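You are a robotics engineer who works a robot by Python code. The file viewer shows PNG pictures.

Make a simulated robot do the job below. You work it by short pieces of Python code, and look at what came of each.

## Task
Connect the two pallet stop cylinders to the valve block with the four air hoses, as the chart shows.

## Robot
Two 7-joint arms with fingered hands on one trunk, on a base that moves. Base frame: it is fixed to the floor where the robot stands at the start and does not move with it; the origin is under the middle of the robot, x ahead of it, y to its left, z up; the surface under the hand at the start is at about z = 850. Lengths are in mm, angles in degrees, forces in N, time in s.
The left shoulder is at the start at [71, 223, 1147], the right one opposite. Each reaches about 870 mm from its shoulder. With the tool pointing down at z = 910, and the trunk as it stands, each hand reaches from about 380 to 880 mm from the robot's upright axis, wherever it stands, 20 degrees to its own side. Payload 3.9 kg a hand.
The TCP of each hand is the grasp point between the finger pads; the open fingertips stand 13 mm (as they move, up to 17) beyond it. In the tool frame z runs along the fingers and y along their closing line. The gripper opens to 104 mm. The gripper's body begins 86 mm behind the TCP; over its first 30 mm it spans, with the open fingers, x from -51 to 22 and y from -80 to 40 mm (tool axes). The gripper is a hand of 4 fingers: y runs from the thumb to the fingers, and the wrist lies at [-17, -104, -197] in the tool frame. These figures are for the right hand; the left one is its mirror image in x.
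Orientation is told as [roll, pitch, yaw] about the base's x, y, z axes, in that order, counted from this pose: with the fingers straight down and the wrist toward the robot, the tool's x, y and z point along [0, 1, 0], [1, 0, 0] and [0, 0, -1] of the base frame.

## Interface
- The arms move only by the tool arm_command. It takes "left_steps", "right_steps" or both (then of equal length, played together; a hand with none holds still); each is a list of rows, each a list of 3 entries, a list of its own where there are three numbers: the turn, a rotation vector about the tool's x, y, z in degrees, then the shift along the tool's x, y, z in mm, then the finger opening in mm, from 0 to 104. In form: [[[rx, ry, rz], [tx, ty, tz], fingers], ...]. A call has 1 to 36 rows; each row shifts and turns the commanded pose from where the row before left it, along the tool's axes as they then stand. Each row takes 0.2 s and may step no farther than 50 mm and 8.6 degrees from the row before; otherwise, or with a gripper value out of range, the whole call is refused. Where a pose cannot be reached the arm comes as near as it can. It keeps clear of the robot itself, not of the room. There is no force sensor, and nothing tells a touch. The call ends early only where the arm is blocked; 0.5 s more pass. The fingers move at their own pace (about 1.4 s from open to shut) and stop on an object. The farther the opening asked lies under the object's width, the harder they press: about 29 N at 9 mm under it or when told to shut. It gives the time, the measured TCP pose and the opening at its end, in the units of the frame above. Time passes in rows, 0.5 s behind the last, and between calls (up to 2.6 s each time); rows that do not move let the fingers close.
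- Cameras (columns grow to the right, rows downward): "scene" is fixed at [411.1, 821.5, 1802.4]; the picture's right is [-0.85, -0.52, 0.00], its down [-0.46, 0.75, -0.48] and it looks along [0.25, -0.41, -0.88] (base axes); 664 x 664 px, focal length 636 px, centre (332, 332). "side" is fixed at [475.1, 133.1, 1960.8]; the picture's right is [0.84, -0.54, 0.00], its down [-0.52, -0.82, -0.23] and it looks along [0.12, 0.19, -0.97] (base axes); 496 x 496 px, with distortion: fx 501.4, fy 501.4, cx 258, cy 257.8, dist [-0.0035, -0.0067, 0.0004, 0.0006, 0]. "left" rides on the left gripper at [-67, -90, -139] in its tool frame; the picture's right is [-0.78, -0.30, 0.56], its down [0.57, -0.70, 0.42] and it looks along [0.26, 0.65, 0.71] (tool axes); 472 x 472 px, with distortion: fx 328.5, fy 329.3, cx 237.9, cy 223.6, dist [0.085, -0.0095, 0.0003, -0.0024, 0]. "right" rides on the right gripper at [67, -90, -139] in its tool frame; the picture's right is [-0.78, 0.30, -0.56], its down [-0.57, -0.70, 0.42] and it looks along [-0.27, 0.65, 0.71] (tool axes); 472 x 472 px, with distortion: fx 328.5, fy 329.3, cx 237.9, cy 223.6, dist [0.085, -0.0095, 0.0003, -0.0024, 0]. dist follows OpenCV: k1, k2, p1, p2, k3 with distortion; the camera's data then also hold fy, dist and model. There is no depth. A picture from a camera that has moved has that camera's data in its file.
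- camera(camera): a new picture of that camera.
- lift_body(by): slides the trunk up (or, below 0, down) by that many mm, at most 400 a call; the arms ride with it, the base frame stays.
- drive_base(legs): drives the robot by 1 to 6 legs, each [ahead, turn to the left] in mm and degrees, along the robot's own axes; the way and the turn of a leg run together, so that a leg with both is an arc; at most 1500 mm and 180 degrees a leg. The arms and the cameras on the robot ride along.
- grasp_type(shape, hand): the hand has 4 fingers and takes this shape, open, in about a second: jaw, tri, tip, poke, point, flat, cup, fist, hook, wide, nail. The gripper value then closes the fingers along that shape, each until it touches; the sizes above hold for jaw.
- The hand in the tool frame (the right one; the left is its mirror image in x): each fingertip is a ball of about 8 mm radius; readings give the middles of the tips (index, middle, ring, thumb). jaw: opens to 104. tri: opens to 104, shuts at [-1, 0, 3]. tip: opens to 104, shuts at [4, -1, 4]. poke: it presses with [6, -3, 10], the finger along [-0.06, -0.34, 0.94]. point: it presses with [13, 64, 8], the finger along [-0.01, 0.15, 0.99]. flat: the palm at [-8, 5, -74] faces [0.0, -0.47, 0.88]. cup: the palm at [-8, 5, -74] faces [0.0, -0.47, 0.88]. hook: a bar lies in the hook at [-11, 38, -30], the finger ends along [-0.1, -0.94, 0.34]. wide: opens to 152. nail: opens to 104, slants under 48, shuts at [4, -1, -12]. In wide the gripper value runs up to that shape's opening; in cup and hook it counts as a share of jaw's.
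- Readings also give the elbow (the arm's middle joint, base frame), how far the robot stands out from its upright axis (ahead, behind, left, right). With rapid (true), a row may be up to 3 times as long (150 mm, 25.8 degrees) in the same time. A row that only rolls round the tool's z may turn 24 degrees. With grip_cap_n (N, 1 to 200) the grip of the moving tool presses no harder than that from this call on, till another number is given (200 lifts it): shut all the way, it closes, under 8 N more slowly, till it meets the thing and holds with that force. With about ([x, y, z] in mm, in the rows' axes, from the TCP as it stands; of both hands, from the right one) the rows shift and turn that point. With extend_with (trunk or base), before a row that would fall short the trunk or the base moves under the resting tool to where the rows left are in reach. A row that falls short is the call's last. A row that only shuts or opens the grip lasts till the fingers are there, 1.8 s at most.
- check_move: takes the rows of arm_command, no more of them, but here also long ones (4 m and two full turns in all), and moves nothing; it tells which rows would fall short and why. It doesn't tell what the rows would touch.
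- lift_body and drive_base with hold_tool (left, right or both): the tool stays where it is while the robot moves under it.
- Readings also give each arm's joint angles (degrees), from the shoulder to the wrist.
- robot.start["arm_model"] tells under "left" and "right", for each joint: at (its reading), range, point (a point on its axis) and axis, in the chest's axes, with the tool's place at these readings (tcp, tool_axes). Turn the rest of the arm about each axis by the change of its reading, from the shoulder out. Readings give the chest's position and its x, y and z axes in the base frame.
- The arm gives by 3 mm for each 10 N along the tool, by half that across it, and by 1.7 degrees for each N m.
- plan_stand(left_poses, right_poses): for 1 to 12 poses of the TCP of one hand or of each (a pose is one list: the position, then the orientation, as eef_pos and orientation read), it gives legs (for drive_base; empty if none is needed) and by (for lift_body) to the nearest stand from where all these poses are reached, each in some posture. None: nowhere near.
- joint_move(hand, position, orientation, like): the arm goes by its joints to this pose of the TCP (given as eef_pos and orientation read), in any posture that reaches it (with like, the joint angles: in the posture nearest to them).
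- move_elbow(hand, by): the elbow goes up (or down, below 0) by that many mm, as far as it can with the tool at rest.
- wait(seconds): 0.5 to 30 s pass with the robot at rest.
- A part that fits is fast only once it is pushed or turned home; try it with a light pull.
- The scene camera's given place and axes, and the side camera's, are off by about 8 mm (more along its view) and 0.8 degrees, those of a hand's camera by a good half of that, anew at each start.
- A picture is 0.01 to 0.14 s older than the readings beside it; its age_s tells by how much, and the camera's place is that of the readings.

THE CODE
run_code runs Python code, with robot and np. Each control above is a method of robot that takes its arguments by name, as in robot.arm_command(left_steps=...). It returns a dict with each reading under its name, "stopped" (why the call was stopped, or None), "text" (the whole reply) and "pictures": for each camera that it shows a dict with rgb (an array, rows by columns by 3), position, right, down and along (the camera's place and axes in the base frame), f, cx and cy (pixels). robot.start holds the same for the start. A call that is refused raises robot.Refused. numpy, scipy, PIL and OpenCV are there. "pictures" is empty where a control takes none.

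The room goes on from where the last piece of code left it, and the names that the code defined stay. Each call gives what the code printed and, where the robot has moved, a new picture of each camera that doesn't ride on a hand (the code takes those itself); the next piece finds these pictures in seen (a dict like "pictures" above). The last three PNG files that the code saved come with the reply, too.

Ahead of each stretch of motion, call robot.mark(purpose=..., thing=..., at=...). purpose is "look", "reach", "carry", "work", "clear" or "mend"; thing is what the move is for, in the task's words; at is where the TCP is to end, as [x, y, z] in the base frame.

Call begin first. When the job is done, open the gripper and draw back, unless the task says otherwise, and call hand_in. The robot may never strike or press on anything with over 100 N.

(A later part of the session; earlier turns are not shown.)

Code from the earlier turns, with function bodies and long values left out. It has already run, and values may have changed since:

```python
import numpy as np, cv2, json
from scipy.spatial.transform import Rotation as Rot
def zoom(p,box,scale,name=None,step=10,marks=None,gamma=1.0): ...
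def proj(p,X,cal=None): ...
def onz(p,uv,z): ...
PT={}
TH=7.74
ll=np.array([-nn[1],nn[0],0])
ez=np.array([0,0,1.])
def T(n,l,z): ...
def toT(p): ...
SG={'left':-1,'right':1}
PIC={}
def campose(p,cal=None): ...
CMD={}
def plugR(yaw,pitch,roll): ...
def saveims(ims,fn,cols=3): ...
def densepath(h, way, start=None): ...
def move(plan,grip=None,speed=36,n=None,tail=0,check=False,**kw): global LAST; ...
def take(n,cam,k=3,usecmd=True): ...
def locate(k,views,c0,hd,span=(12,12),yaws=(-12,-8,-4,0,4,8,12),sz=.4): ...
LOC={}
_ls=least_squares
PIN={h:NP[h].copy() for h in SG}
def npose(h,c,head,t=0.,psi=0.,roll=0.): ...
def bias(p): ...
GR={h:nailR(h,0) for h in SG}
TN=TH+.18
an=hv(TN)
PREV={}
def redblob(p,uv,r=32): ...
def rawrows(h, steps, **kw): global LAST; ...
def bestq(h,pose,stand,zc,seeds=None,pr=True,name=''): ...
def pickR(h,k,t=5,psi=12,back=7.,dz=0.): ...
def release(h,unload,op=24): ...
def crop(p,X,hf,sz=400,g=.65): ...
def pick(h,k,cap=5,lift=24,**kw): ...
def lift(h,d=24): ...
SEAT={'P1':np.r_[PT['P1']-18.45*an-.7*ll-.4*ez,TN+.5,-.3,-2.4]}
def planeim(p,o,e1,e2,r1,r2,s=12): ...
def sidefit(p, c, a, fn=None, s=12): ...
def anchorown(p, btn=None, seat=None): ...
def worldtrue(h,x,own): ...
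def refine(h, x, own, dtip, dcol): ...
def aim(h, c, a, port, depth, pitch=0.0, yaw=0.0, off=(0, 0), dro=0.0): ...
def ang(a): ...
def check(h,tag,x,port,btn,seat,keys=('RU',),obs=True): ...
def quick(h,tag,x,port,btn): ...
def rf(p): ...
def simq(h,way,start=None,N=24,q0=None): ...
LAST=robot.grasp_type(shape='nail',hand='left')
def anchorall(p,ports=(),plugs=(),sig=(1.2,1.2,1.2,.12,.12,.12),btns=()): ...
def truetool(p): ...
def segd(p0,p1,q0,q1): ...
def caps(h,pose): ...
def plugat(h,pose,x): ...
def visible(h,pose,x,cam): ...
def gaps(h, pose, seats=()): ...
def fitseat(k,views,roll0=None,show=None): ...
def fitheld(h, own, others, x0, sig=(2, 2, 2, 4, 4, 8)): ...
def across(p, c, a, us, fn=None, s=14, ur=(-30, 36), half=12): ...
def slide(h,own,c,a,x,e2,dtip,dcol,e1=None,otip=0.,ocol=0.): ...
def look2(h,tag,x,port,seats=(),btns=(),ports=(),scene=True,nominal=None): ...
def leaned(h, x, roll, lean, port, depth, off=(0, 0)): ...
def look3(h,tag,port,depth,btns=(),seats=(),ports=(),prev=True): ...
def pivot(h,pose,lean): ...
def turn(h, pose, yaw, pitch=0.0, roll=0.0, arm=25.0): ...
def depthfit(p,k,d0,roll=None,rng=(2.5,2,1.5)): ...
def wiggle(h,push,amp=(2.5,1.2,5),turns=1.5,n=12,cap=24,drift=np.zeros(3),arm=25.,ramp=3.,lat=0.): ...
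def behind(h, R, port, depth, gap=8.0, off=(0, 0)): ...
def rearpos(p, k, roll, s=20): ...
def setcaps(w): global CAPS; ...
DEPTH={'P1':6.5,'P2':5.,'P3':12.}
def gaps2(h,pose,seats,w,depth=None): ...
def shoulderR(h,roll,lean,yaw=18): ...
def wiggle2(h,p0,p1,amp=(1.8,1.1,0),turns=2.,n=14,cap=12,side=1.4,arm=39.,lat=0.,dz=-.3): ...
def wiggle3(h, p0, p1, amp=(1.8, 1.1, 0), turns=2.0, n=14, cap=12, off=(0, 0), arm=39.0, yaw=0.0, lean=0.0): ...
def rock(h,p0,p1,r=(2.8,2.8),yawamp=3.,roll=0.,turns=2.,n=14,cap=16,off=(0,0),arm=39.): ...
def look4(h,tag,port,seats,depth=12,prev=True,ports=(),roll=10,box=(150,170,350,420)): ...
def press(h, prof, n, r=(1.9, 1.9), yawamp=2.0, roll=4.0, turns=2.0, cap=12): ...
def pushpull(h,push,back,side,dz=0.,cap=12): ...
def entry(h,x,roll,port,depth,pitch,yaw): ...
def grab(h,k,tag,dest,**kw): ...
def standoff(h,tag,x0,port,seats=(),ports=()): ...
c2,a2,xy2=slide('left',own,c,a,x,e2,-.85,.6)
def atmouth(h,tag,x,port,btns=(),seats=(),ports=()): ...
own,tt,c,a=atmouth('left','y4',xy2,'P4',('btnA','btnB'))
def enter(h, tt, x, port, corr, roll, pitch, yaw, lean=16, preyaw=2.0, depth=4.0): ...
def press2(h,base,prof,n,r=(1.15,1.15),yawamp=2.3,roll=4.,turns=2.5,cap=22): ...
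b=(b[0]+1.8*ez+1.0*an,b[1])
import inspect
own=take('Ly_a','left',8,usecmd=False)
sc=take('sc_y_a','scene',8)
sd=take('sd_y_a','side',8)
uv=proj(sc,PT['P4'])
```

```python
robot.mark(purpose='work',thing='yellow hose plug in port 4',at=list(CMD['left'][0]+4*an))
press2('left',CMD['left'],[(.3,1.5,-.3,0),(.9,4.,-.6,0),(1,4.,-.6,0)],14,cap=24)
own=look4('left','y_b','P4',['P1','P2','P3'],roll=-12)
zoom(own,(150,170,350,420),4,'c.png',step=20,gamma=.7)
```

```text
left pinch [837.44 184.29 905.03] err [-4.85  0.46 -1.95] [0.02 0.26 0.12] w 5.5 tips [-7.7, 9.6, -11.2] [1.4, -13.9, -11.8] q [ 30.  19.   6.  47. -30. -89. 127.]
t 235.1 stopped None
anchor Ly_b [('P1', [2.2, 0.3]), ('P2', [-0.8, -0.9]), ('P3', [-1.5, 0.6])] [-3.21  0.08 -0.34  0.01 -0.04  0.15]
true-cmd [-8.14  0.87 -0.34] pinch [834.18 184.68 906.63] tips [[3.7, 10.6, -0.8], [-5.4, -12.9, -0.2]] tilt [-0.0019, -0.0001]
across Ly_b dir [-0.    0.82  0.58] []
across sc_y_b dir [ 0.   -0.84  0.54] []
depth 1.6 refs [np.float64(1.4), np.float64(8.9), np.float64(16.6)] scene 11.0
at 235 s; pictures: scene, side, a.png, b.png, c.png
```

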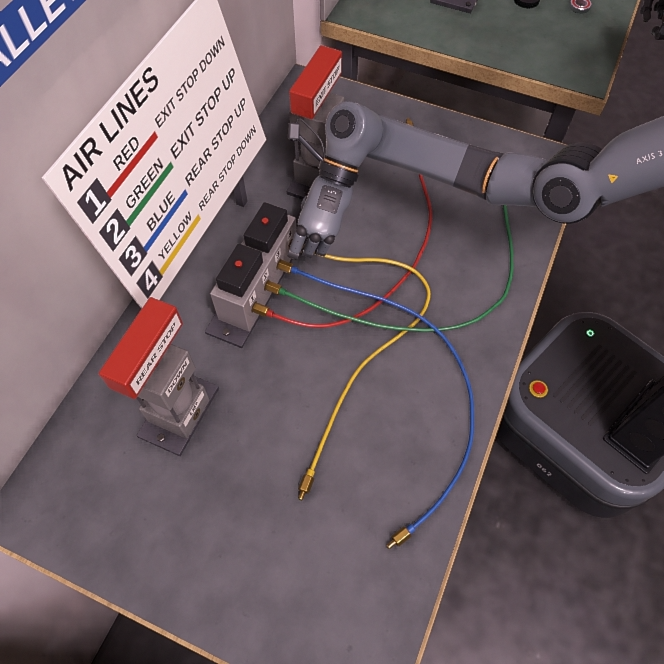

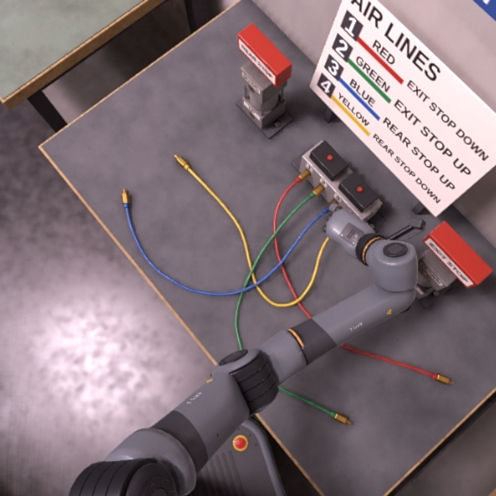

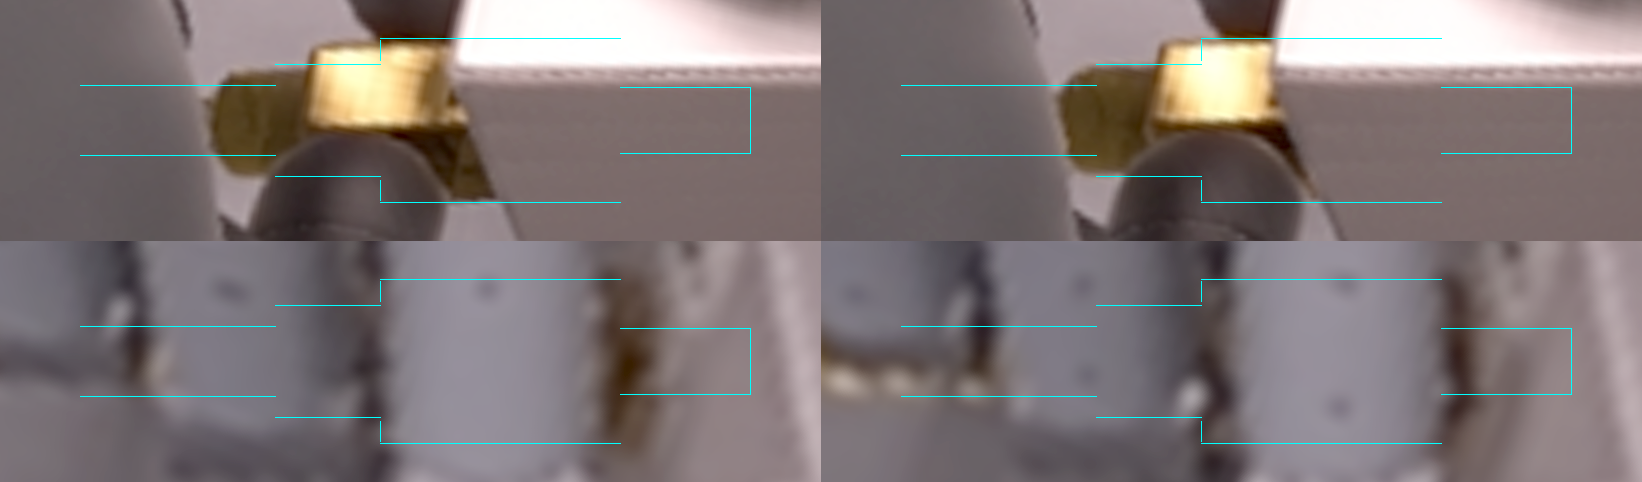

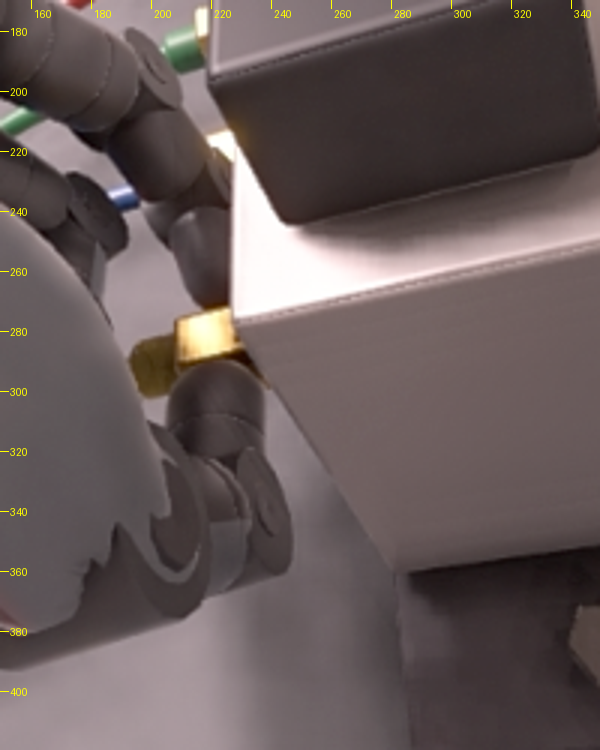

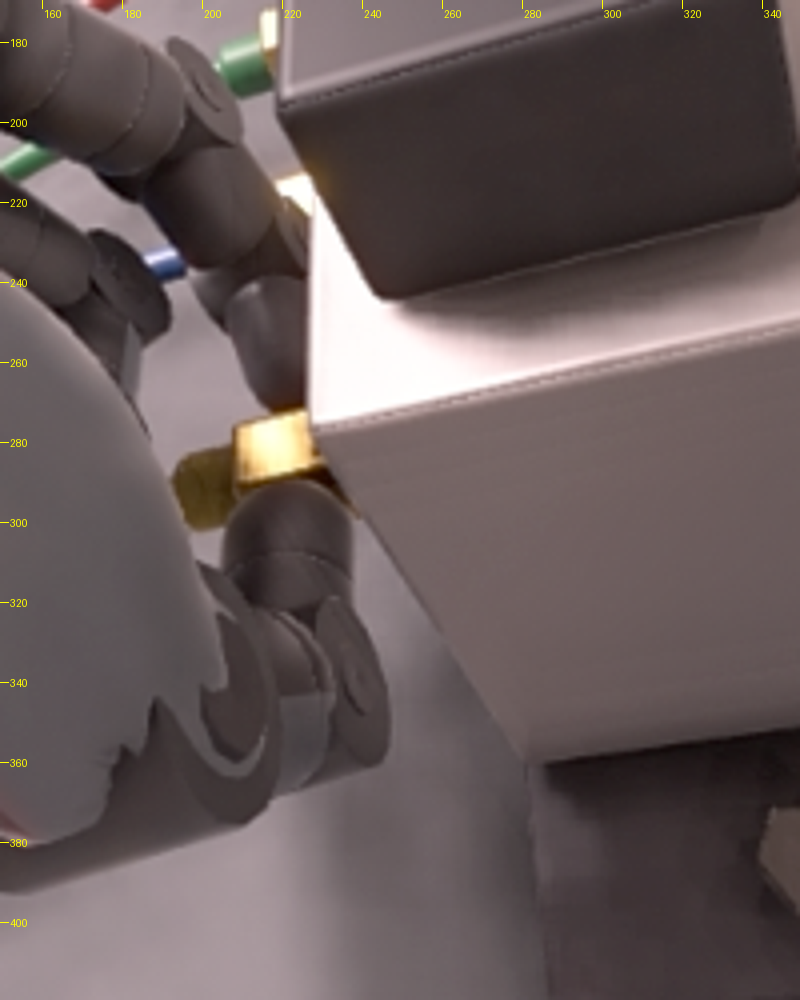

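```python
ks=[k for k in PIC if k[0]=='L']; print(ks[-22:])
for k in ks[-14:]:
    p=PIC[k]; print(k,toT(p['tool'][0]+p['tool'][1]@PIN['left']),p.get('dev'))
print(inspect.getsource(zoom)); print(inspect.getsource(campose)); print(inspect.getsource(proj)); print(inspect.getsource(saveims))
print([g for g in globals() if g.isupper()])
```

```text
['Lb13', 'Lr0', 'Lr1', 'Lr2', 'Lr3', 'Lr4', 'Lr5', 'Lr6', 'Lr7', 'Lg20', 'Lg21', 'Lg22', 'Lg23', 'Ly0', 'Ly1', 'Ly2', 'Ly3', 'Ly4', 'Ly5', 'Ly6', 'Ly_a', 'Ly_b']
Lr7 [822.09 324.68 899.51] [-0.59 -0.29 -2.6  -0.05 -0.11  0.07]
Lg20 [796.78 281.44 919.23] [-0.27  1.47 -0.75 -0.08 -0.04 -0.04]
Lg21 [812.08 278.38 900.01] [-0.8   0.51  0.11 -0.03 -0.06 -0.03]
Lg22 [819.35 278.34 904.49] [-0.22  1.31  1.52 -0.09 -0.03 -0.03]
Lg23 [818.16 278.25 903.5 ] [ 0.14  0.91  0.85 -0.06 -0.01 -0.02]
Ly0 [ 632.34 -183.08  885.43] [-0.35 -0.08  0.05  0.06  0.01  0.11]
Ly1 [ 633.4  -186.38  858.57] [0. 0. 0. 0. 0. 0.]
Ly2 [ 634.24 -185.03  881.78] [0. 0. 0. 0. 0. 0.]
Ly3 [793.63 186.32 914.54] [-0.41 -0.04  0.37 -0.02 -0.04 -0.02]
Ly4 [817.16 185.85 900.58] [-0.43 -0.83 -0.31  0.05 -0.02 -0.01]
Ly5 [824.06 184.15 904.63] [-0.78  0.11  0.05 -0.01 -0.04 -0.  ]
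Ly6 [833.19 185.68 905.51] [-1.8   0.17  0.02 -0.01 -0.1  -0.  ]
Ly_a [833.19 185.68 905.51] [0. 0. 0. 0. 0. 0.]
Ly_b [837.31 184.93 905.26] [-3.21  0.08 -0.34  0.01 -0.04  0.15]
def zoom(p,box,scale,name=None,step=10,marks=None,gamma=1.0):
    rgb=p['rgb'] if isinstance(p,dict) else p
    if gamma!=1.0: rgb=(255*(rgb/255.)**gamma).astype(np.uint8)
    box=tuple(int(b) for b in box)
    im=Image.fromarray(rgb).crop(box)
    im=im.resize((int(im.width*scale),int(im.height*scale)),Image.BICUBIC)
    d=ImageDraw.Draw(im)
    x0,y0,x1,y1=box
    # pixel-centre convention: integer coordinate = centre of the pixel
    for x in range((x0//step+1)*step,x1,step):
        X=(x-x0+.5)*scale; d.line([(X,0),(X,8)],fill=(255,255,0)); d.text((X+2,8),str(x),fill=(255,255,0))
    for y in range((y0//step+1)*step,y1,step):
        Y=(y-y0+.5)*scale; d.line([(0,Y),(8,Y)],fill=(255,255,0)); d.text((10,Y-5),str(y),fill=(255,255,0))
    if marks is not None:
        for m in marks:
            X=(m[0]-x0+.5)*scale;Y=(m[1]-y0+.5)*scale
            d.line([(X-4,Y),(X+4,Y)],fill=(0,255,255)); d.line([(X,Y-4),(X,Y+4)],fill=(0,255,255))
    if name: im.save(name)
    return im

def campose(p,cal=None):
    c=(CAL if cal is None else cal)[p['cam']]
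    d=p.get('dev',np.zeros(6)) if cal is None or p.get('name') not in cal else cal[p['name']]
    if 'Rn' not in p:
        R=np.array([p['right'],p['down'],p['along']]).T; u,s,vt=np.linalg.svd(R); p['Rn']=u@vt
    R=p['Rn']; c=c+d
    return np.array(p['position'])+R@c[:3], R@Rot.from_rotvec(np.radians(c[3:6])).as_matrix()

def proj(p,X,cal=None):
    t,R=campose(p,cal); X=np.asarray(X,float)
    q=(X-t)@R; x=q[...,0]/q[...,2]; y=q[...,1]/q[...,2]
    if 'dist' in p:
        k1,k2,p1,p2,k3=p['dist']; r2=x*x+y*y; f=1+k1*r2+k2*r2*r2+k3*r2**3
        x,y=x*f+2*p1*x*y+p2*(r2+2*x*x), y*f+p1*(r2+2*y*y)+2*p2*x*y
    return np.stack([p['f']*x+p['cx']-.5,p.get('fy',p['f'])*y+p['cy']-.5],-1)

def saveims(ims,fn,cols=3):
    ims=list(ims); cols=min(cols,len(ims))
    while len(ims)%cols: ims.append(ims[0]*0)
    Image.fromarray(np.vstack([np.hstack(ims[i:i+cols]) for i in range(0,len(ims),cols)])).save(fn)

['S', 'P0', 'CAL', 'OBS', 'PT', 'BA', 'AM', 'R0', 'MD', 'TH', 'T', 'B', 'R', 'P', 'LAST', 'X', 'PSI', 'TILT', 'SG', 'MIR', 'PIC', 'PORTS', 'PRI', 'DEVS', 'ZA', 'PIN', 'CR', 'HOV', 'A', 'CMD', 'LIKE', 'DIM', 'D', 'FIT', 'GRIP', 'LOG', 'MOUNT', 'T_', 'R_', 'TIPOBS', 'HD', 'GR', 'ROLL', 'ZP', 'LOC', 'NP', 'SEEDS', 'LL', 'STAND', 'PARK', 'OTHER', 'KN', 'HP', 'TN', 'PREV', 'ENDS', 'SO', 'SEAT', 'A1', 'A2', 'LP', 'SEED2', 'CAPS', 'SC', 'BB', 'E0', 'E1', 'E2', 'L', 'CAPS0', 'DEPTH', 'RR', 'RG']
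at 235 s; pictures: none, as the robot has not moved
```

```python
ims=[np.array(zoom(PIC[k],(150,150,430,440),2.6,None,step=20,gamma=.8)) for k in ('Ly3','Ly4','Ly5','Ly_b')]
saveims(ims,'a.png',2)
print({k:toT(v).round(1) for k,v in PT.items()})
```

```text
{'ED': array([853.2, -11. , 996.4]), 'EU': array([853.2, -11.1, 882.2]), 'P1': array([852.3, 322.9, 900.2]), 'P2': array([852.3, 277. , 900.2]), 'P3': array([852.5, 231. , 900.2]), 'P4': array([852.8, 185. , 900.2]), 'RD': array([851.6, 519. , 996.3]), 'RU': array([851.6, 519. , 882.2]), 'VFL': array([852.9, 348.9, 941.7]), 'VFR': array([853.4, 159.5, 941.4]), 'bluL': array([506.5, 513.4, 858. ]), 'boltEL': array([890. ,  39.8, 863.1]), 'boltVL': array([886.6, 366.3, 860.7]), 'boltVR': array([887.6, 142.8, 862.8]), 'btnA': array([882.3, 300.4, 975.4]), 'btnB': array([882.4, 208.4, 975.5]), 'chBR': array([951.3,  64.1, 993.9]), 'grnL': array([522.8, 627.9, 858. ]), 'grnR': array([542.8, -37.4, 858.2]), 'redL': array([756.5, 573.5, 858.1]), 'redR': array([744.5, -91. , 858.1]), 'yelL': array([650.9, 476.6, 858. ]), 'yelR': array([ 652.8, -187.5,  858.1]), 'bluR': array([ 516.6, -152.6,  856.6]), '_': array([852.3, 277. , 920.2])}
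at 235 s; pictures: a.png
```

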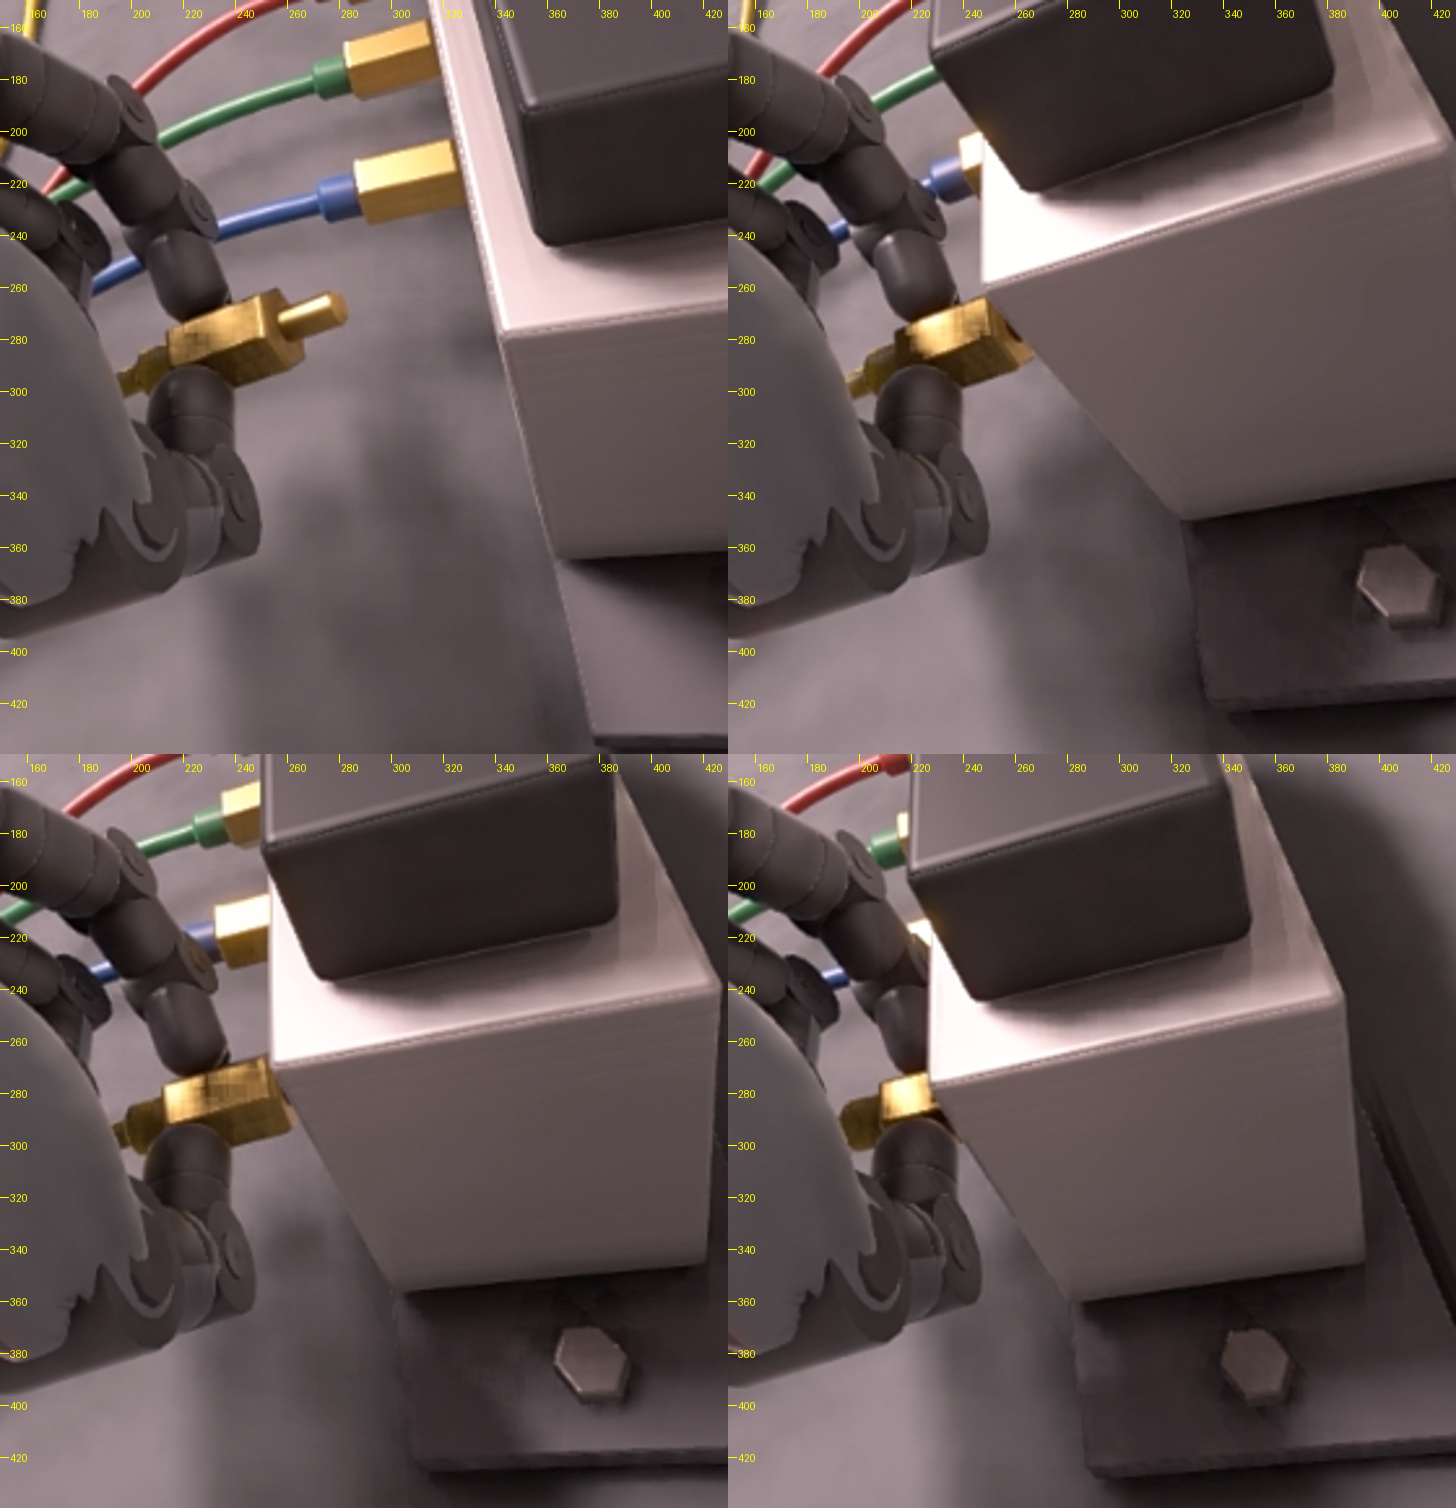

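```python
obs={'A':{'Ly3':(341,277.5),'Ly4':(247.5,260),'Ly5':(255,268.5),'Ly_b':(227.5,276.5)},
     'B':{'Ly3':(363,364),'Ly4':(323.5,349),'Ly5':(302,356.5),'Ly_b':(281.5,360)},
     'bolt':{'Ly4':(408,375),'Ly5':(377,384),'Ly_b':(352.5,384)}}
def onplane(p,uv,X0,nv):
    f=lambda X: np.r_[proj(p,X)-np.array(uv),(X-X0)@nv]
    return _ls(f,X0).x
for nm in 'AB':
    for k,uv in obs[nm].items():
        print(nm,k,toT(onplane(PIC[k],uv,T(853,159.5,900),ll)))
for k,uv in obs['bolt'].items(): print('bolt',k,toT(onplane(PIC[k],uv,T(887,142,863),ez)))
p=PIC['Ly_b']; d=p['dev'].copy(); p['dev']=np.zeros(6)
for nm in 'AB': print('nodev',nm,toT(onplane(p,obs[nm]['Ly_b'],T(853,159.5,900),ll)))
for uv in ((208,277.5),(208.5,291)):
    for z in (904,907.5): print(uv,z,toT(onplane(p,uv,T(830,185,z),ez)))
p['dev']=d
```

```text
A Ly3 [852.28 159.5  942.32]
A Ly4 [853.5  159.5  942.23]
A Ly5 [852.47 159.5  942.45]
A Ly_b [850.78 159.5  942.39]
B Ly3 [853.07 159.5  859.14]
B Ly4 [853.51 159.5  860.65]
B Ly5 [852.43 159.5  858.01]
B Ly_b [850.53 159.5  857.93]
bolt Ly4 [887.66 142.37 863.  ]
bolt Ly5 [886.48 142.1  863.  ]
bolt Ly_b [885.07 142.01 863.  ]
nodev A [854.   159.5  941.41]
nodev B [853.95 159.5  857.28]
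(208, 277.5) 904 [827.47 189.84 904.  ]
(208, 277.5) 907.5 [829.17 187.15 907.5 ]
(208.5, 291) 904 [828.37 181.08 904.  ]
(208.5, 291) 907.5 [830.04 178.61 907.5 ]
at 235 s; pictures: none, as the robot has not moved
```

```python
p=PIC['Ly_b']
AX={'A':T(852.5,159.5,942.3),'B':T(852.8,159.5,858.6),'bolt':T(887,142.2,863)}
def f(d):
    p['dev']=d; return np.r_[np.concatenate([(proj(p,AX[k])-obs[k]['Ly_b'])/.7 for k in AX]),(proj(p,PT['btnB'])-redblob(p,proj(p,PT['btnB'])))/1.2,d/np.array([1.5,1.5,1.5,.15,.15,.15])]
p['dev']=_ls(f,np.zeros(6)).x; print(p['dev'],f(p['dev']).round(1))
mk=[]
for k,ro in (('P4',-12),('P3',10),('P2',13),('P1',10)):
    Rr=plugR(TN,0,ro)
    for t in np.radians(np.arange(0,360,60)):
        v=Rr@np.array([0,np.cos(t),np.sin(t)])*8.66
        if v[2]>-2: mk.append(proj(p,PT[k]-25*an+v))
zoom(p,(185,130,255,310),6,'a.png',step=10,marks=mk,gamma=.8)
print([round(rearpos(p,k,r),1) for k,r in (('P4',-12),('P3',10),('P2',13))])
```

```text
[-1.29 -0.25 -0.51  0.05 -0.04  0.1 ] [-1.1  0.4  0.1 -0.4 -0.3 -0.   1.9 -0.2 -0.9 -0.2 -0.3  0.4 -0.2  0.7]
[np.float64(3.8), np.float64(15.8), np.float64(10.8)]
at 235 s; pictures: a.png
```

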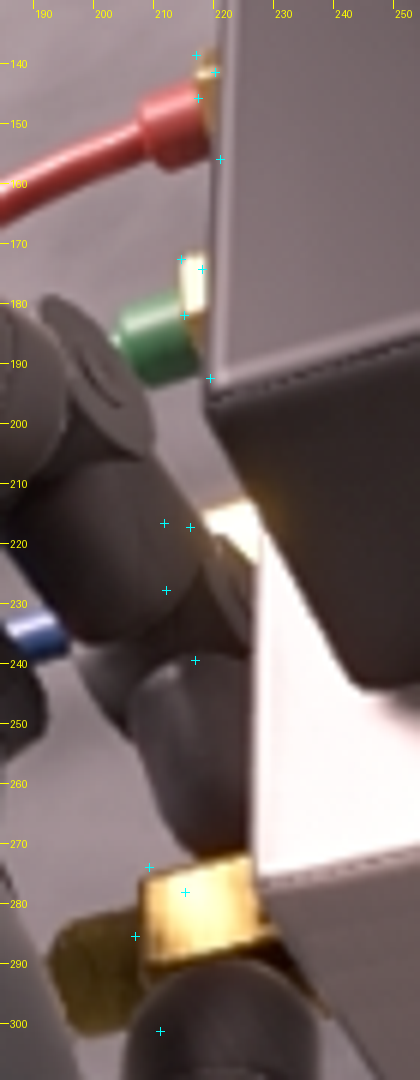

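```python
robot.mark(purpose='work',thing='yellow hose plug in port 4',at=list(CMD['left'][0]-9*an))
pushpull('left',1.2,9.,1.3,dz=-1.2,cap=20)
own=take('Ly_c','left',6,usecmd=False)
saveims([np.array(zoom(PIC[k],(170,200,310,380),4,None,step=10,gamma=.8)) for k in ('Ly_b','Ly_c')],'a.png',2)
```

```text
left pinch [834.47 184.98 904.33] err [ 1.22 -0.11 -1.45] [ 0.06  0.16 -0.3 ] w 5.8 tips [-7.7, 9.6, -11.2] [-0.7, -14.9, -12.2] q [ 28.  19.   6.  50. -30. -90. 127.]
t 236.7 stopped None
at 237 s; pictures: scene, side, a.png
```

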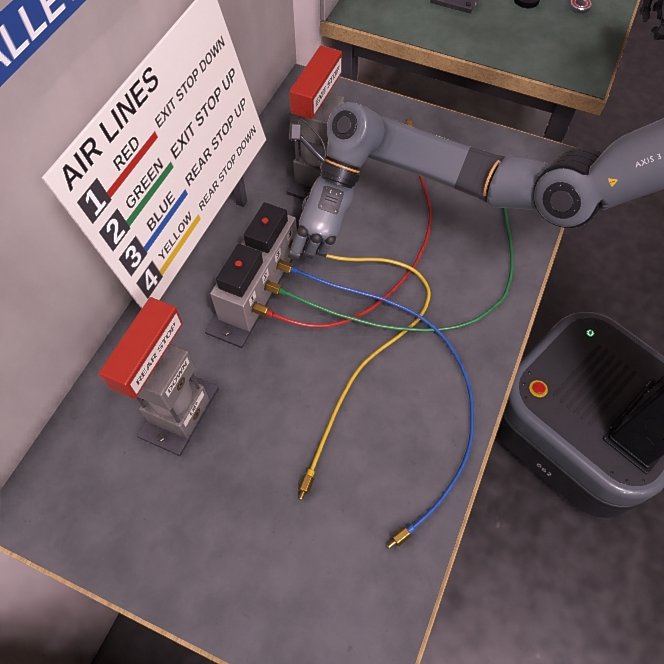

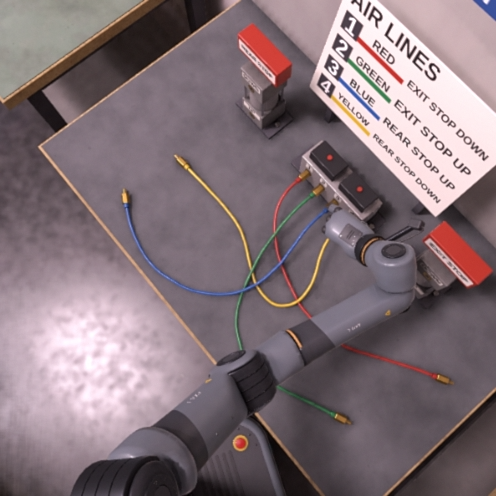

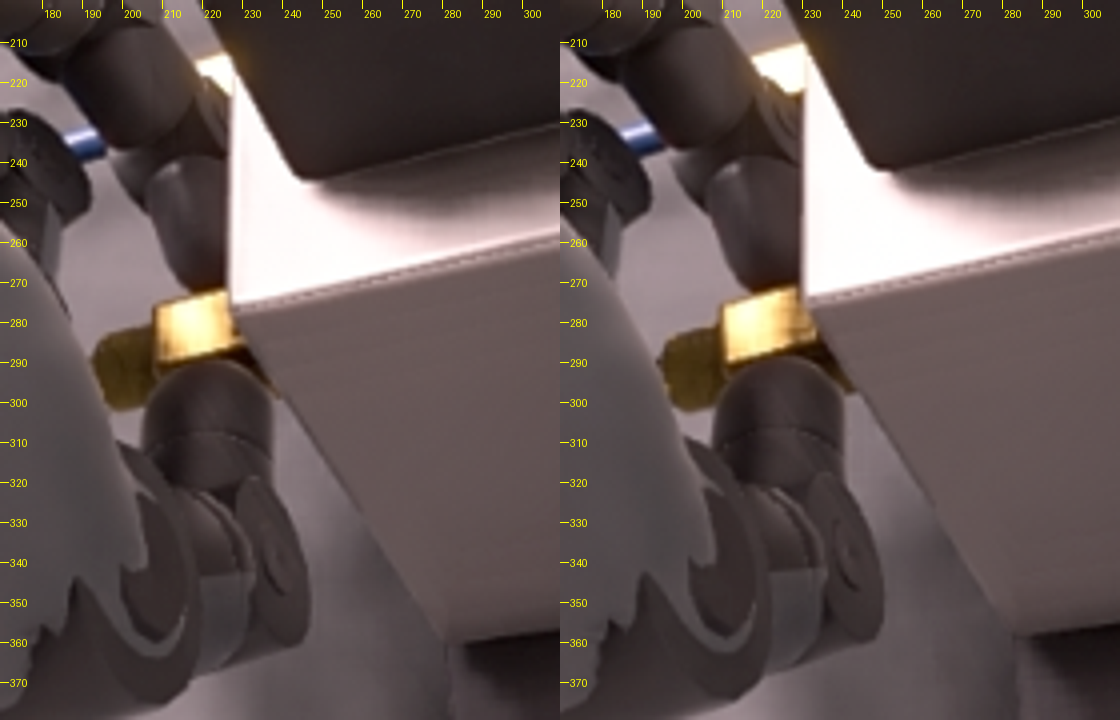

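```python
sd=take('sd_g0','side',10); sc=take('sc_g0','scene',10)
print(toT(onz(sd,(342,419),858)),toT(onz(sd,(443,379),858)), {k:(toT(v[:3]).round(1),v[3]-TH) for k,v in LOC.items()})
ims=[np.array(zoom(sd,(300,380,380,450),6,None,gamma=.8)),np.array(zoom(sd,(400,345,480,415),6,None,gamma=.8))]
saveims(ims,'a.png',2)
print([k for k in PIC if k.startswith('sc')][-16:])
```

```text
[ 556.73 -125.4   858.  ] [ 775.4 -203.8  858. ] {'redL': (array([738.9, 578.5, 857.6]), np.float64(76.16271005051348)), 'yelR': (array([ 633.1, -192.4,  858.2]), np.float64(-88.70554046836729)), 'grnL': (array([522.3, 627.8, 857.4]), np.float64(90.35143737739392)), 'bluL': (array([506.7, 513.8, 858.2]), np.float64(89.55584029357375)), 'grnR': (array([ 552.3, -125.9,  858. ]), np.float64(-74.23876981194061)), 'bluR': (array([ 516.4, -151.6,  857.8]), np.float64(-86.91394133901304)), 'redR': (array([ 773.3, -200.3,  858. ]), np.float64(-62.412901098011126))}
['sc_r3', 'sc_r4', 'sc_r5', 'sc_r6', 'sc_r7', 'sc_g21', 'sc_g22', 'sc_g23', 'sc_y', 'sc_y3', 'sc_y4', 'sc_y5', 'sc_y6', 'sc_y_a', 'sc_y_b', 'sc_g0']
at 237 s; pictures: a.png
```

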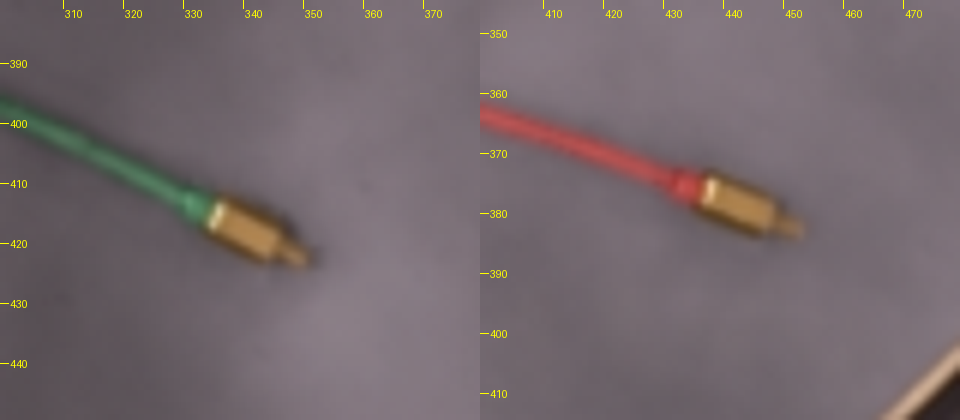

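```python
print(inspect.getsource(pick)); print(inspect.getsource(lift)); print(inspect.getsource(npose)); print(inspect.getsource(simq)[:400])
ims=[]
for k,hd in (('grnR',-68),('redR',-62)):
    ims+=locate(k,[PIC['sd_g0']],LOC[k][:3],hd+TH,span=(6,6),sz=.1)
saveims(ims,'a.png',2)
print(toT(PT['EU']), LAST['chest position'] if 'chest position' in LAST else [k for k in LAST])
```

```text
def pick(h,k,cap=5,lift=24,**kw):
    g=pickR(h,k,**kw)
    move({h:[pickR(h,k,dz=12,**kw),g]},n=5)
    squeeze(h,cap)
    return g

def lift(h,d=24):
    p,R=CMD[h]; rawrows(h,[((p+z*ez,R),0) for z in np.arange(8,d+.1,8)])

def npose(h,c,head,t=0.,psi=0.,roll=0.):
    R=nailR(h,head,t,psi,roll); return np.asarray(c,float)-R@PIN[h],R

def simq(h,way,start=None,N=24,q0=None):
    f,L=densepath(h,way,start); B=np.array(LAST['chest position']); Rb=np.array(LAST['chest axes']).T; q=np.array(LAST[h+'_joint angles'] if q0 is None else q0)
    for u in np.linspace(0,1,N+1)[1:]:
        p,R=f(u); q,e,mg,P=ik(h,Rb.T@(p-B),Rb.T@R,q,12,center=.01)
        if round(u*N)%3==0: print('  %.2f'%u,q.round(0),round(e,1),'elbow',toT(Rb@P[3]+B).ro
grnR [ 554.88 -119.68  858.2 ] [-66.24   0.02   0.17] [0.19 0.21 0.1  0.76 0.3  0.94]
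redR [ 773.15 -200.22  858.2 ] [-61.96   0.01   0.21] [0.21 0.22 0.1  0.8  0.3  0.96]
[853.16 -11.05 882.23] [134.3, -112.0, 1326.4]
at 237 s; pictures: a.png
```

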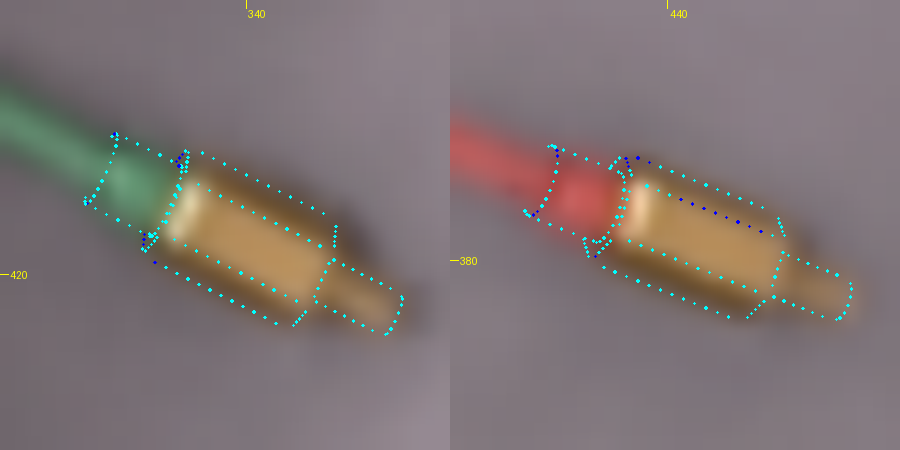

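```python
h='left'; p,R=CMD[h]
up=-(R@GR[h].T)@np.array([0,0,-1.]) if False else (R@GR[h].T)@ez
print('hand axis',toT(up))
hov=pickR(h,'grnR',dz=28,back=8); 
W1=(p+45*up-6*an,R); W2=(T(730,90,965),Rot.from_rotvec(.4*Rot.from_matrix(hov[1]@R.T).as_rotvec()).as_matrix()@R); W3=(hov[0]+40*ez+T(25,20,0),Rot.from_rotvec(.93*Rot.from_matrix(hov[1]@R.T).as_rotvec()).as_matrix()@R)
way=[W1,W2,W3,hov]; simq(h,way)
f,L=densepath(h,way); print(L)
for u in np.linspace(0,.4,9): print(round(u,2),gaps2(h,f(u),['P3','P4'],24))
xL=np.array([6.5,-3.8,-3.,-16.3,1,5.])
for port in ('EU','ED'):
  for roll in (-10,0,10):
    E=entry(h,xL,roll,port,0,4,-1); Ln=leaned(h,xL,roll,16,port,12)
    print(port,roll,'entry',gaps2(h,E,[],8),'home',gaps2(h,Ln,[],8),visible(h,entry(h,xL,roll,port,-26,15,-1),xL,campose(sc)[0]),visible(h,E,xL,campose(sc)[0]))
    bestq(h,E,(118,-129,-21.4),1327,name='  E'); bestq(h,Ln,(118,-129,-21.4),1327,name='  Ln')
```

```text
hand axis [-0.26 -0.19  0.95]
  0.12 [ 23.  16.   9.  67. -34. -99. 120.] 0.0 elbow [ 429.   68. 1084.] tcp [809. 175. 940.]
  0.25 [  14.   12.    6.   85.  -36. -100.  107.] 0.0 elbow [ 380.   68. 1059.] tcp [771. 136. 958.]
  0.38 [  5.   8.   1. 100. -37. -99.  94.] 0.0 elbow [ 330.   67. 1043.] tcp [729.  89. 965.]
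  0.50 [ -2.   4.  -6. 108. -38. -98.  88.] 0.0 elbow [ 291.   63. 1037.] tcp [690.  43. 961.]
  0.62 [ -8.   2. -14. 114. -40. -96.  85.] 0.0 elbow [ 255.   61. 1036.] tcp [651.  -5. 952.]
  0.75 [-13.   1. -22. 116. -41. -94.  83.] 0.0 elbow [ 226.   62. 1038.] tcp [613. -50. 936.]
  0.88 [-17.   2. -29. 116. -42. -91.  83.] 0.0 elbow [ 204.   68. 1042.] tcp [579. -86. 917.]
  1.00 [-21.   3. -34. 112. -43. -85.  86.] 0.0 elbow [ 187.   81. 1047.] tcp [ 551. -109.  874.]
466.76102469780903
Traceback (most recent call last):
  File "code163", line 8, in <module>
    for u in np.linspace(0,.4,9): print(round(u,2),gaps2(h,f(u),['P3','P4'],24))
                                                   ~~~~~^^^^^^^^^^^^^^^^^^^^^^^
  File "code129", line 18, in gaps2
    d=(depth or {}).get(k,DEPTH[k]); f0=PT[k]+(d-13)*an; r0=PT[k]+(d-37)*an
                          ~~~~~^^^
KeyError: 'P4'
at 237 s; pictures: none, as the robot has not moved
```

```python
DEPTH['P4']=12.; SEAT['P4']=np.r_[PT['P4']-13*an,TN,.3,-12.]
for u in np.linspace(0,.4,9): print(round(u,2),gaps2(h,f(u),['P3','P4'],24))
xL=np.array([6.5,-3.8,-3.,-16.3,1,5.])
for port in ('EU','ED'):
  for roll in (-10,0,10):
    E=entry(h,xL,roll,port,0,4,-1); Ln=leaned(h,xL,roll,16,port,12)
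    print(port,roll,'entry',gaps2(h,E,[],8),'home',gaps2(h,Ln,[],8),visible(h,entry(h,xL,roll,port,-26,15,-1),xL,campose(sc)[0]),visible(h,E,xL,campose(sc)[0]))
    bestq(h,E,(118,-129,-21.4),1327,name='  E'); bestq(h,Ln,(118,-129,-21.4),1327,name='  Ln')
```

```text
0.0 {'block': (6.9, 5), 'chart': 62.2, 'P3': (5.9, 1), 'P4': (4.3, 0)}
0.05 {'chart': 75.3, 'P3': (29.2, 0), 'P4': (20.8, 5)}
0.1 {'chart': 88.6, 'P3': (48.1, 0), 'P4': (38.3, 0)}
0.15 {'chart': 105.2, 'P3': (63.0, 1), 'P4': (49.9, 0)}
0.2 {'chart': 128.3, 'P3': (79.8, 1), 'P4': (60.3, 0)}
0.25 {'chart': 154.7, 'P3': (95.9, 1), 'P4': (72.3, 0)}
0.3 {'chart': 181.4, 'P3': (113.1, 1), 'P4': (86.2, 0)}
0.35 {'chart': 206.5, 'P3': (129.9, 1), 'P4': (99.4, 1)}
0.4 {'chart': 228.1, 'P3': (145.9, 1), 'P4': (112.4, 1)}
EU -10 entry {'Elo': (10.0, 6), 'Ehi': (14.8, 8), 'Erods': (11.6, 7), 'chart': 33.8} home {'Elo': (2.8, 6), 'Erods': (9.8, 6), 'chart': 58.3} [np.float64(14.6), np.float64(8.9), np.float64(2.2), np.float64(-5.4), np.float64(-4.2)] [np.float64(4.7), np.float64(-0.6), np.float64(-7.2), np.float64(-6.1), np.float64(-9.4)]
  E [ 61.  22. -89.  28.  66. -95. 154.] 18 elbow [ 530.  -17. 1202.]
  Ln [ 44.  10. -17.  30. -15. -96. 148.] 19 elbow [ 486.  -25. 1144.]
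EU 0 entry {'Elo': (10.3, 6), 'Ehi': (9.7, 10), 'Erods': (9.7, 7), 'Ehead': (13.9, 10), 'chart': 37.8} home {'Elo': (2.5, 6), 'Erods': (6.9, 7), 'chart': 61.7} [np.float64(13.8), np.float64(8.1), np.float64(1.5), np.float64(-5.8), np.float64(-4.4)] [np.float64(3.4), np.float64(-2.0), np.float64(-8.4), np.float64(-4.9), np.float64(-8.8)]
  E [ 48.   7.   5.  28. -22. -97. 132.] 17 elbow [ 494.  -34. 1157.]
  Ln [ 38.  12. -11.  44. -11. -96. 144.] 19 elbow [ 474.    1. 1124.]
EU 10 entry {'Elo': (12.0, 6), 'Ehi': (-0.9, 10), 'Erods': (8.7, 7), 'Ehead': (6.2, 10), 'chart': 40.4} home {'Elo': (2.8, 6), 'Erods': (3.6, 7), 'chart': 64.0} [np.float64(12.9), np.float64(7.2), np.float64(0.6), np.float64(-7.0), np.float64(-4.8)] [np.float64(1.4), np.float64(-3.8), np.float64(-10.1), np.float64(-3.2), np.float64(-7.1)]
  E [ 49.  39. -60.  56.  56. -94. 152.] 20 elbow [ 529.   88. 1194.]
  Ln [ 34.  13.  -6.  53.  -6. -95. 140.] 20 elbow [ 465.   19. 1112.]
ED -10 entry {'Ehi': (7.0, 7), 'chart': 58.0} home {'Ehi': (2.8, 6), 'chart': 82.5} [np.float64(13.1), np.float64(7.4), np.float64(0.8), np.float64(-6.5), np.float64(-5.1)] [np.float64(3.7), np.float64(-1.6), np.float64(-8.2), np.float64(-5.0), np.float64(-9.2)]
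  E [  94.   34. -134.   63.  112.  -86.  163.] 9 elbow [ 568.   -5. 1365.]
  Ln [  44.   -2.   17.   51.  -52. -104.  127.] 8 elbow [ 464.  -57. 1136.]
ED 0 entry {'Ehi': (5.5, 7), 'chart': 61.9} home {'Ehi': (2.3, 6), 'chart': 85.9} [np.float64(12.3), np.float64(6.7), np.float64(0.2), np.float64(-7.3), np.float64(-5.4)] [np.float64(2.6), np.float64(-2.9), np.float64(-8.3), np.float64(-4.3), np.float64(-8.1)]
  E [  98.   40. -136.   70.  116.  -77.  160.] 11 elbow [ 567.   17. 1392.]
  Ln [  43.   -2.   20.   58.  -45. -104.  123.] 8 elbow [ 460.  -54. 1131.]
ED 10 entry {'Ehi': (7.8, 7), 'chart': 64.6} home {'Ehi': (2.1, 6), 'Ehead': (14.7, 7), 'chart': 88.2} [np.float64(11.2), np.float64(5.6), np.float64(-0.8), np.float64(-7.9), np.float64(-5.8)] [np.float64(0.8), np.float64(-4.7), np.float64(-8.7), np.float64(-2.8), np.float64(-7.1)]
  E [  97.   49. -131.   75.  113.  -72.  158.] 14 elbow [ 566.   59. 1401.]
  Ln [  43.   48.  -45.   80.   46. -106.  163.] 9 elbow [ 521.  138. 1204.]
at 237 s; pictures: none, as the robot has not moved
```

```python
h='left'; p,R=CMD[h]
robot.mark(purpose='clear',thing='yellow hose plug in port 4',at=list(p+45*up))
rawrows(h,[((p+1.*an,R),0),((p+1.*an,R),24)])
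robot.mark(purpose='reach',thing='green hose free plug',at=list(hov[0]))
move({h:way},grip={h:lambda u:24+2*min(1,u*2)})
own=take('Lg30',h,6,usecmd=False); sc=take('sc_g30','scene',10); sd=take('sd_g30','side',8)
print([round(rearpos(sc,k,r)+1.5,1) for k,r in (('P1',10),('P2',13),('P3',10),('P4',-12))])
uv=proj(sc,PT['P3']); zoom(sc,(int(uv[0])-50,int(uv[1])-50,int(uv[0])+60,int(uv[1])+70),7,'a.png',step=20,gamma=.7)
zoom(own,(0,0,472,472),1.8,'b.png',step=50,gamma=.7)
```

```text
left pinch [834.98 185.13 905.03] err [ 0.74  0.02 -0.75] [0.01 0.03 0.09] w 25.3 tips [-9.0, 18.7, -12.0] [-0.2, -21.5, -13.1] q [ 28.  19.   6.  50. -30. -90. 127.]
t 238.4 stopped None
left pinch [ 553.25 -113.4   885.52] err [ 1.58 -1.07 -0.99] [-0.12 -0.03  0.25] w 26.5 tips [-9.0, 20.0, -11.7] [-0.3, -22.2, -13.2] q [-16.  13. -39. 113. -35. -90.  94.]
t 242.7 stopped None
[np.float64(16.0), np.float64(12.2), np.float64(12.4), np.float64(5.6)]
at 243 s; pictures: scene, side, a.png, b.png
```

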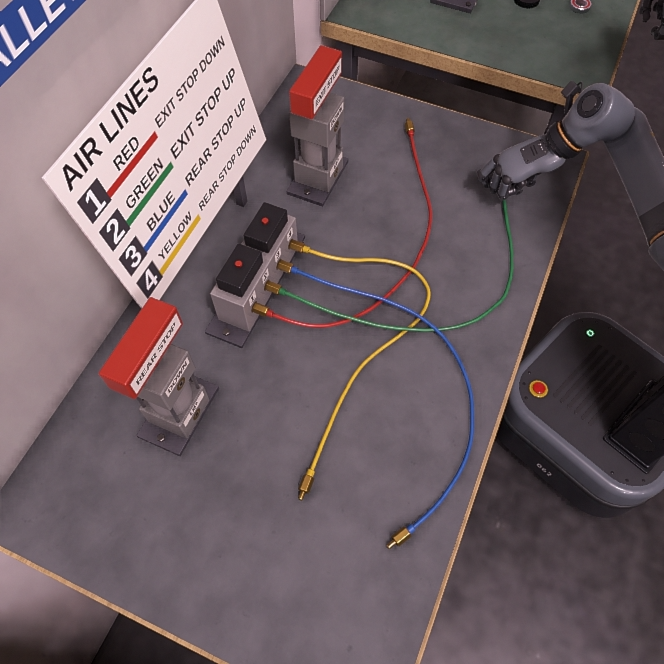

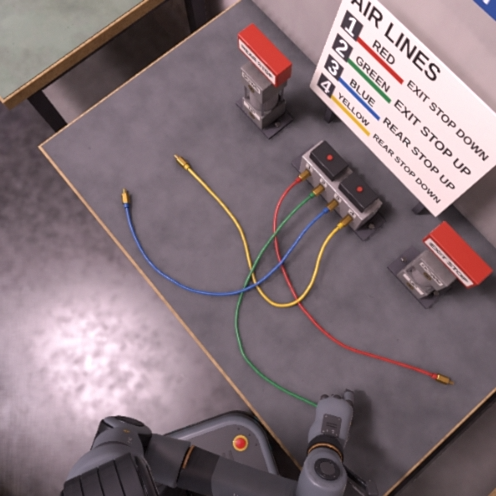

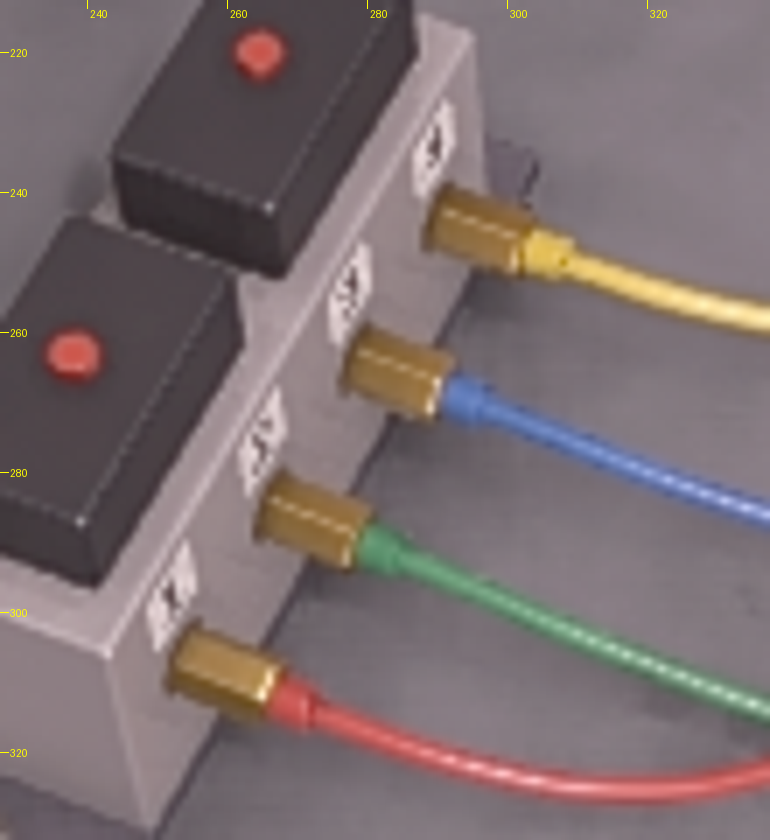

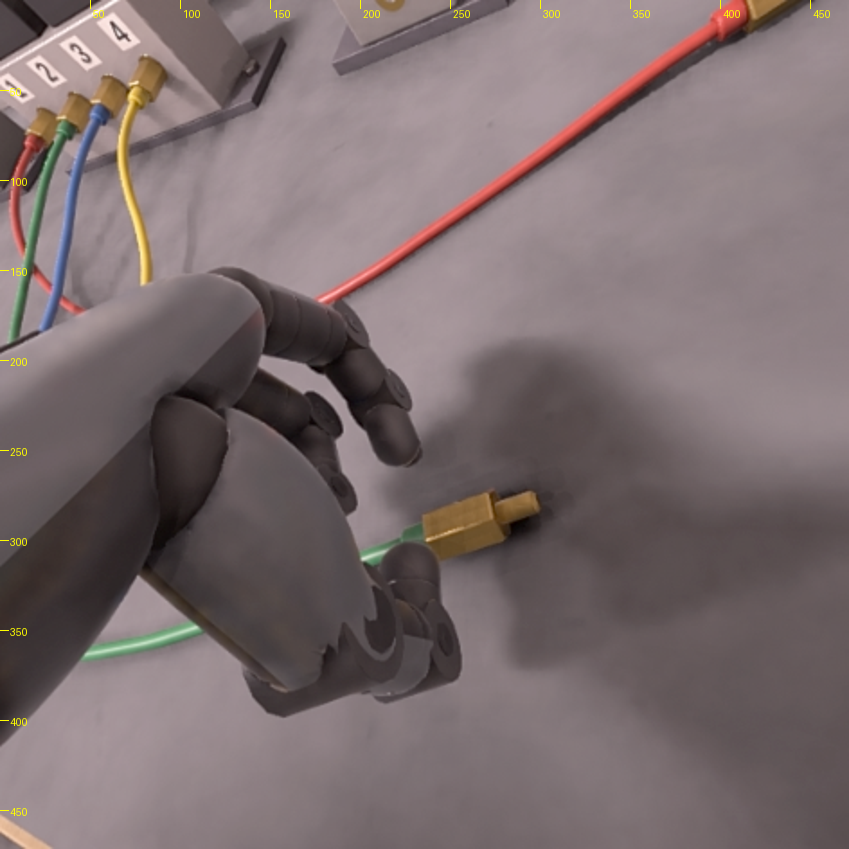

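```python
SEAT0={k:v.copy() for k,v in SEAT.items()}
ims=[]
for k in ('P1','P2','P3','P4'): ims+=fitseat(k,[sc,sd])
x4=SEAT['P4'].copy(); SEAT.update(SEAT0); SEAT['P4'][5]=x4[5]
saveims([ims[i] for i in (0,2,4,6,1,3,5,7)],'a.png',4)
anchorall(own,(),['P3','P4','grnR'],sig=(1.2,1.2,1.2,.12,.12,.12))
im=locate('grnR',[own,PIC['sd_g0']],LOC['grnR'][:3],LOC['grnR'][3],span=(3,3),yaws=(-2,0,2),sz=.1); saveims(im,'b.png',2)
anchorall(own,(),['P3','P4','grnR'],sig=(1.2,1.2,1.2,.12,.12,.12))
tt=truetool(own); print(toT(tt[0]-CMD[h][0]), toT(tt[0]-own['tool'][0]))
```

```text
P1 depth 10.8 centre [-14.22   0.34  -0.09] at face [ 4.27  0.11 -0.23] (-0.9, -0.4) -11
P2 depth 10.4 centre [-14.65   0.01  -0.37] at face [ 3.85 -0.19 -0.51] (-0.8, -0.4) 2
P3 depth 11.0 centre [-14.03   0.09   0.2 ] at face [ 4.47 -0.05  0.06] (-0.6, -0.4) 14
P4 depth 9.8 centre [-15.24  -0.14  -0.2 ] at face [ 3.25  0.05 -0.53] (0.4, -1.0) 12
anchor Lg30 [('P3', [-0.3, -0.1]), ('P4', [-0.0, 0.3]), ('grnR', [0.1, -0.0])] [-0.51  0.31 -0.24 -0.02 -0.08 -0.06]
grnR [ 554.85 -119.66  858.2 ] [-66.21  -0.09   0.66] [0.07 0.09 0.09 0.29 0.28 0.57]
anchor Lg30 [('P3', [-0.3, -0.1]), ('P4', [-0.0, 0.3]), ('grnR', [0.1, -0.0])] [-0.52  0.34 -0.25 -0.02 -0.08 -0.06]
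[-0.05  0.01 -1.18] [-0.64  0.48  0.36]
at 243 s; pictures: a.png, b.png
```

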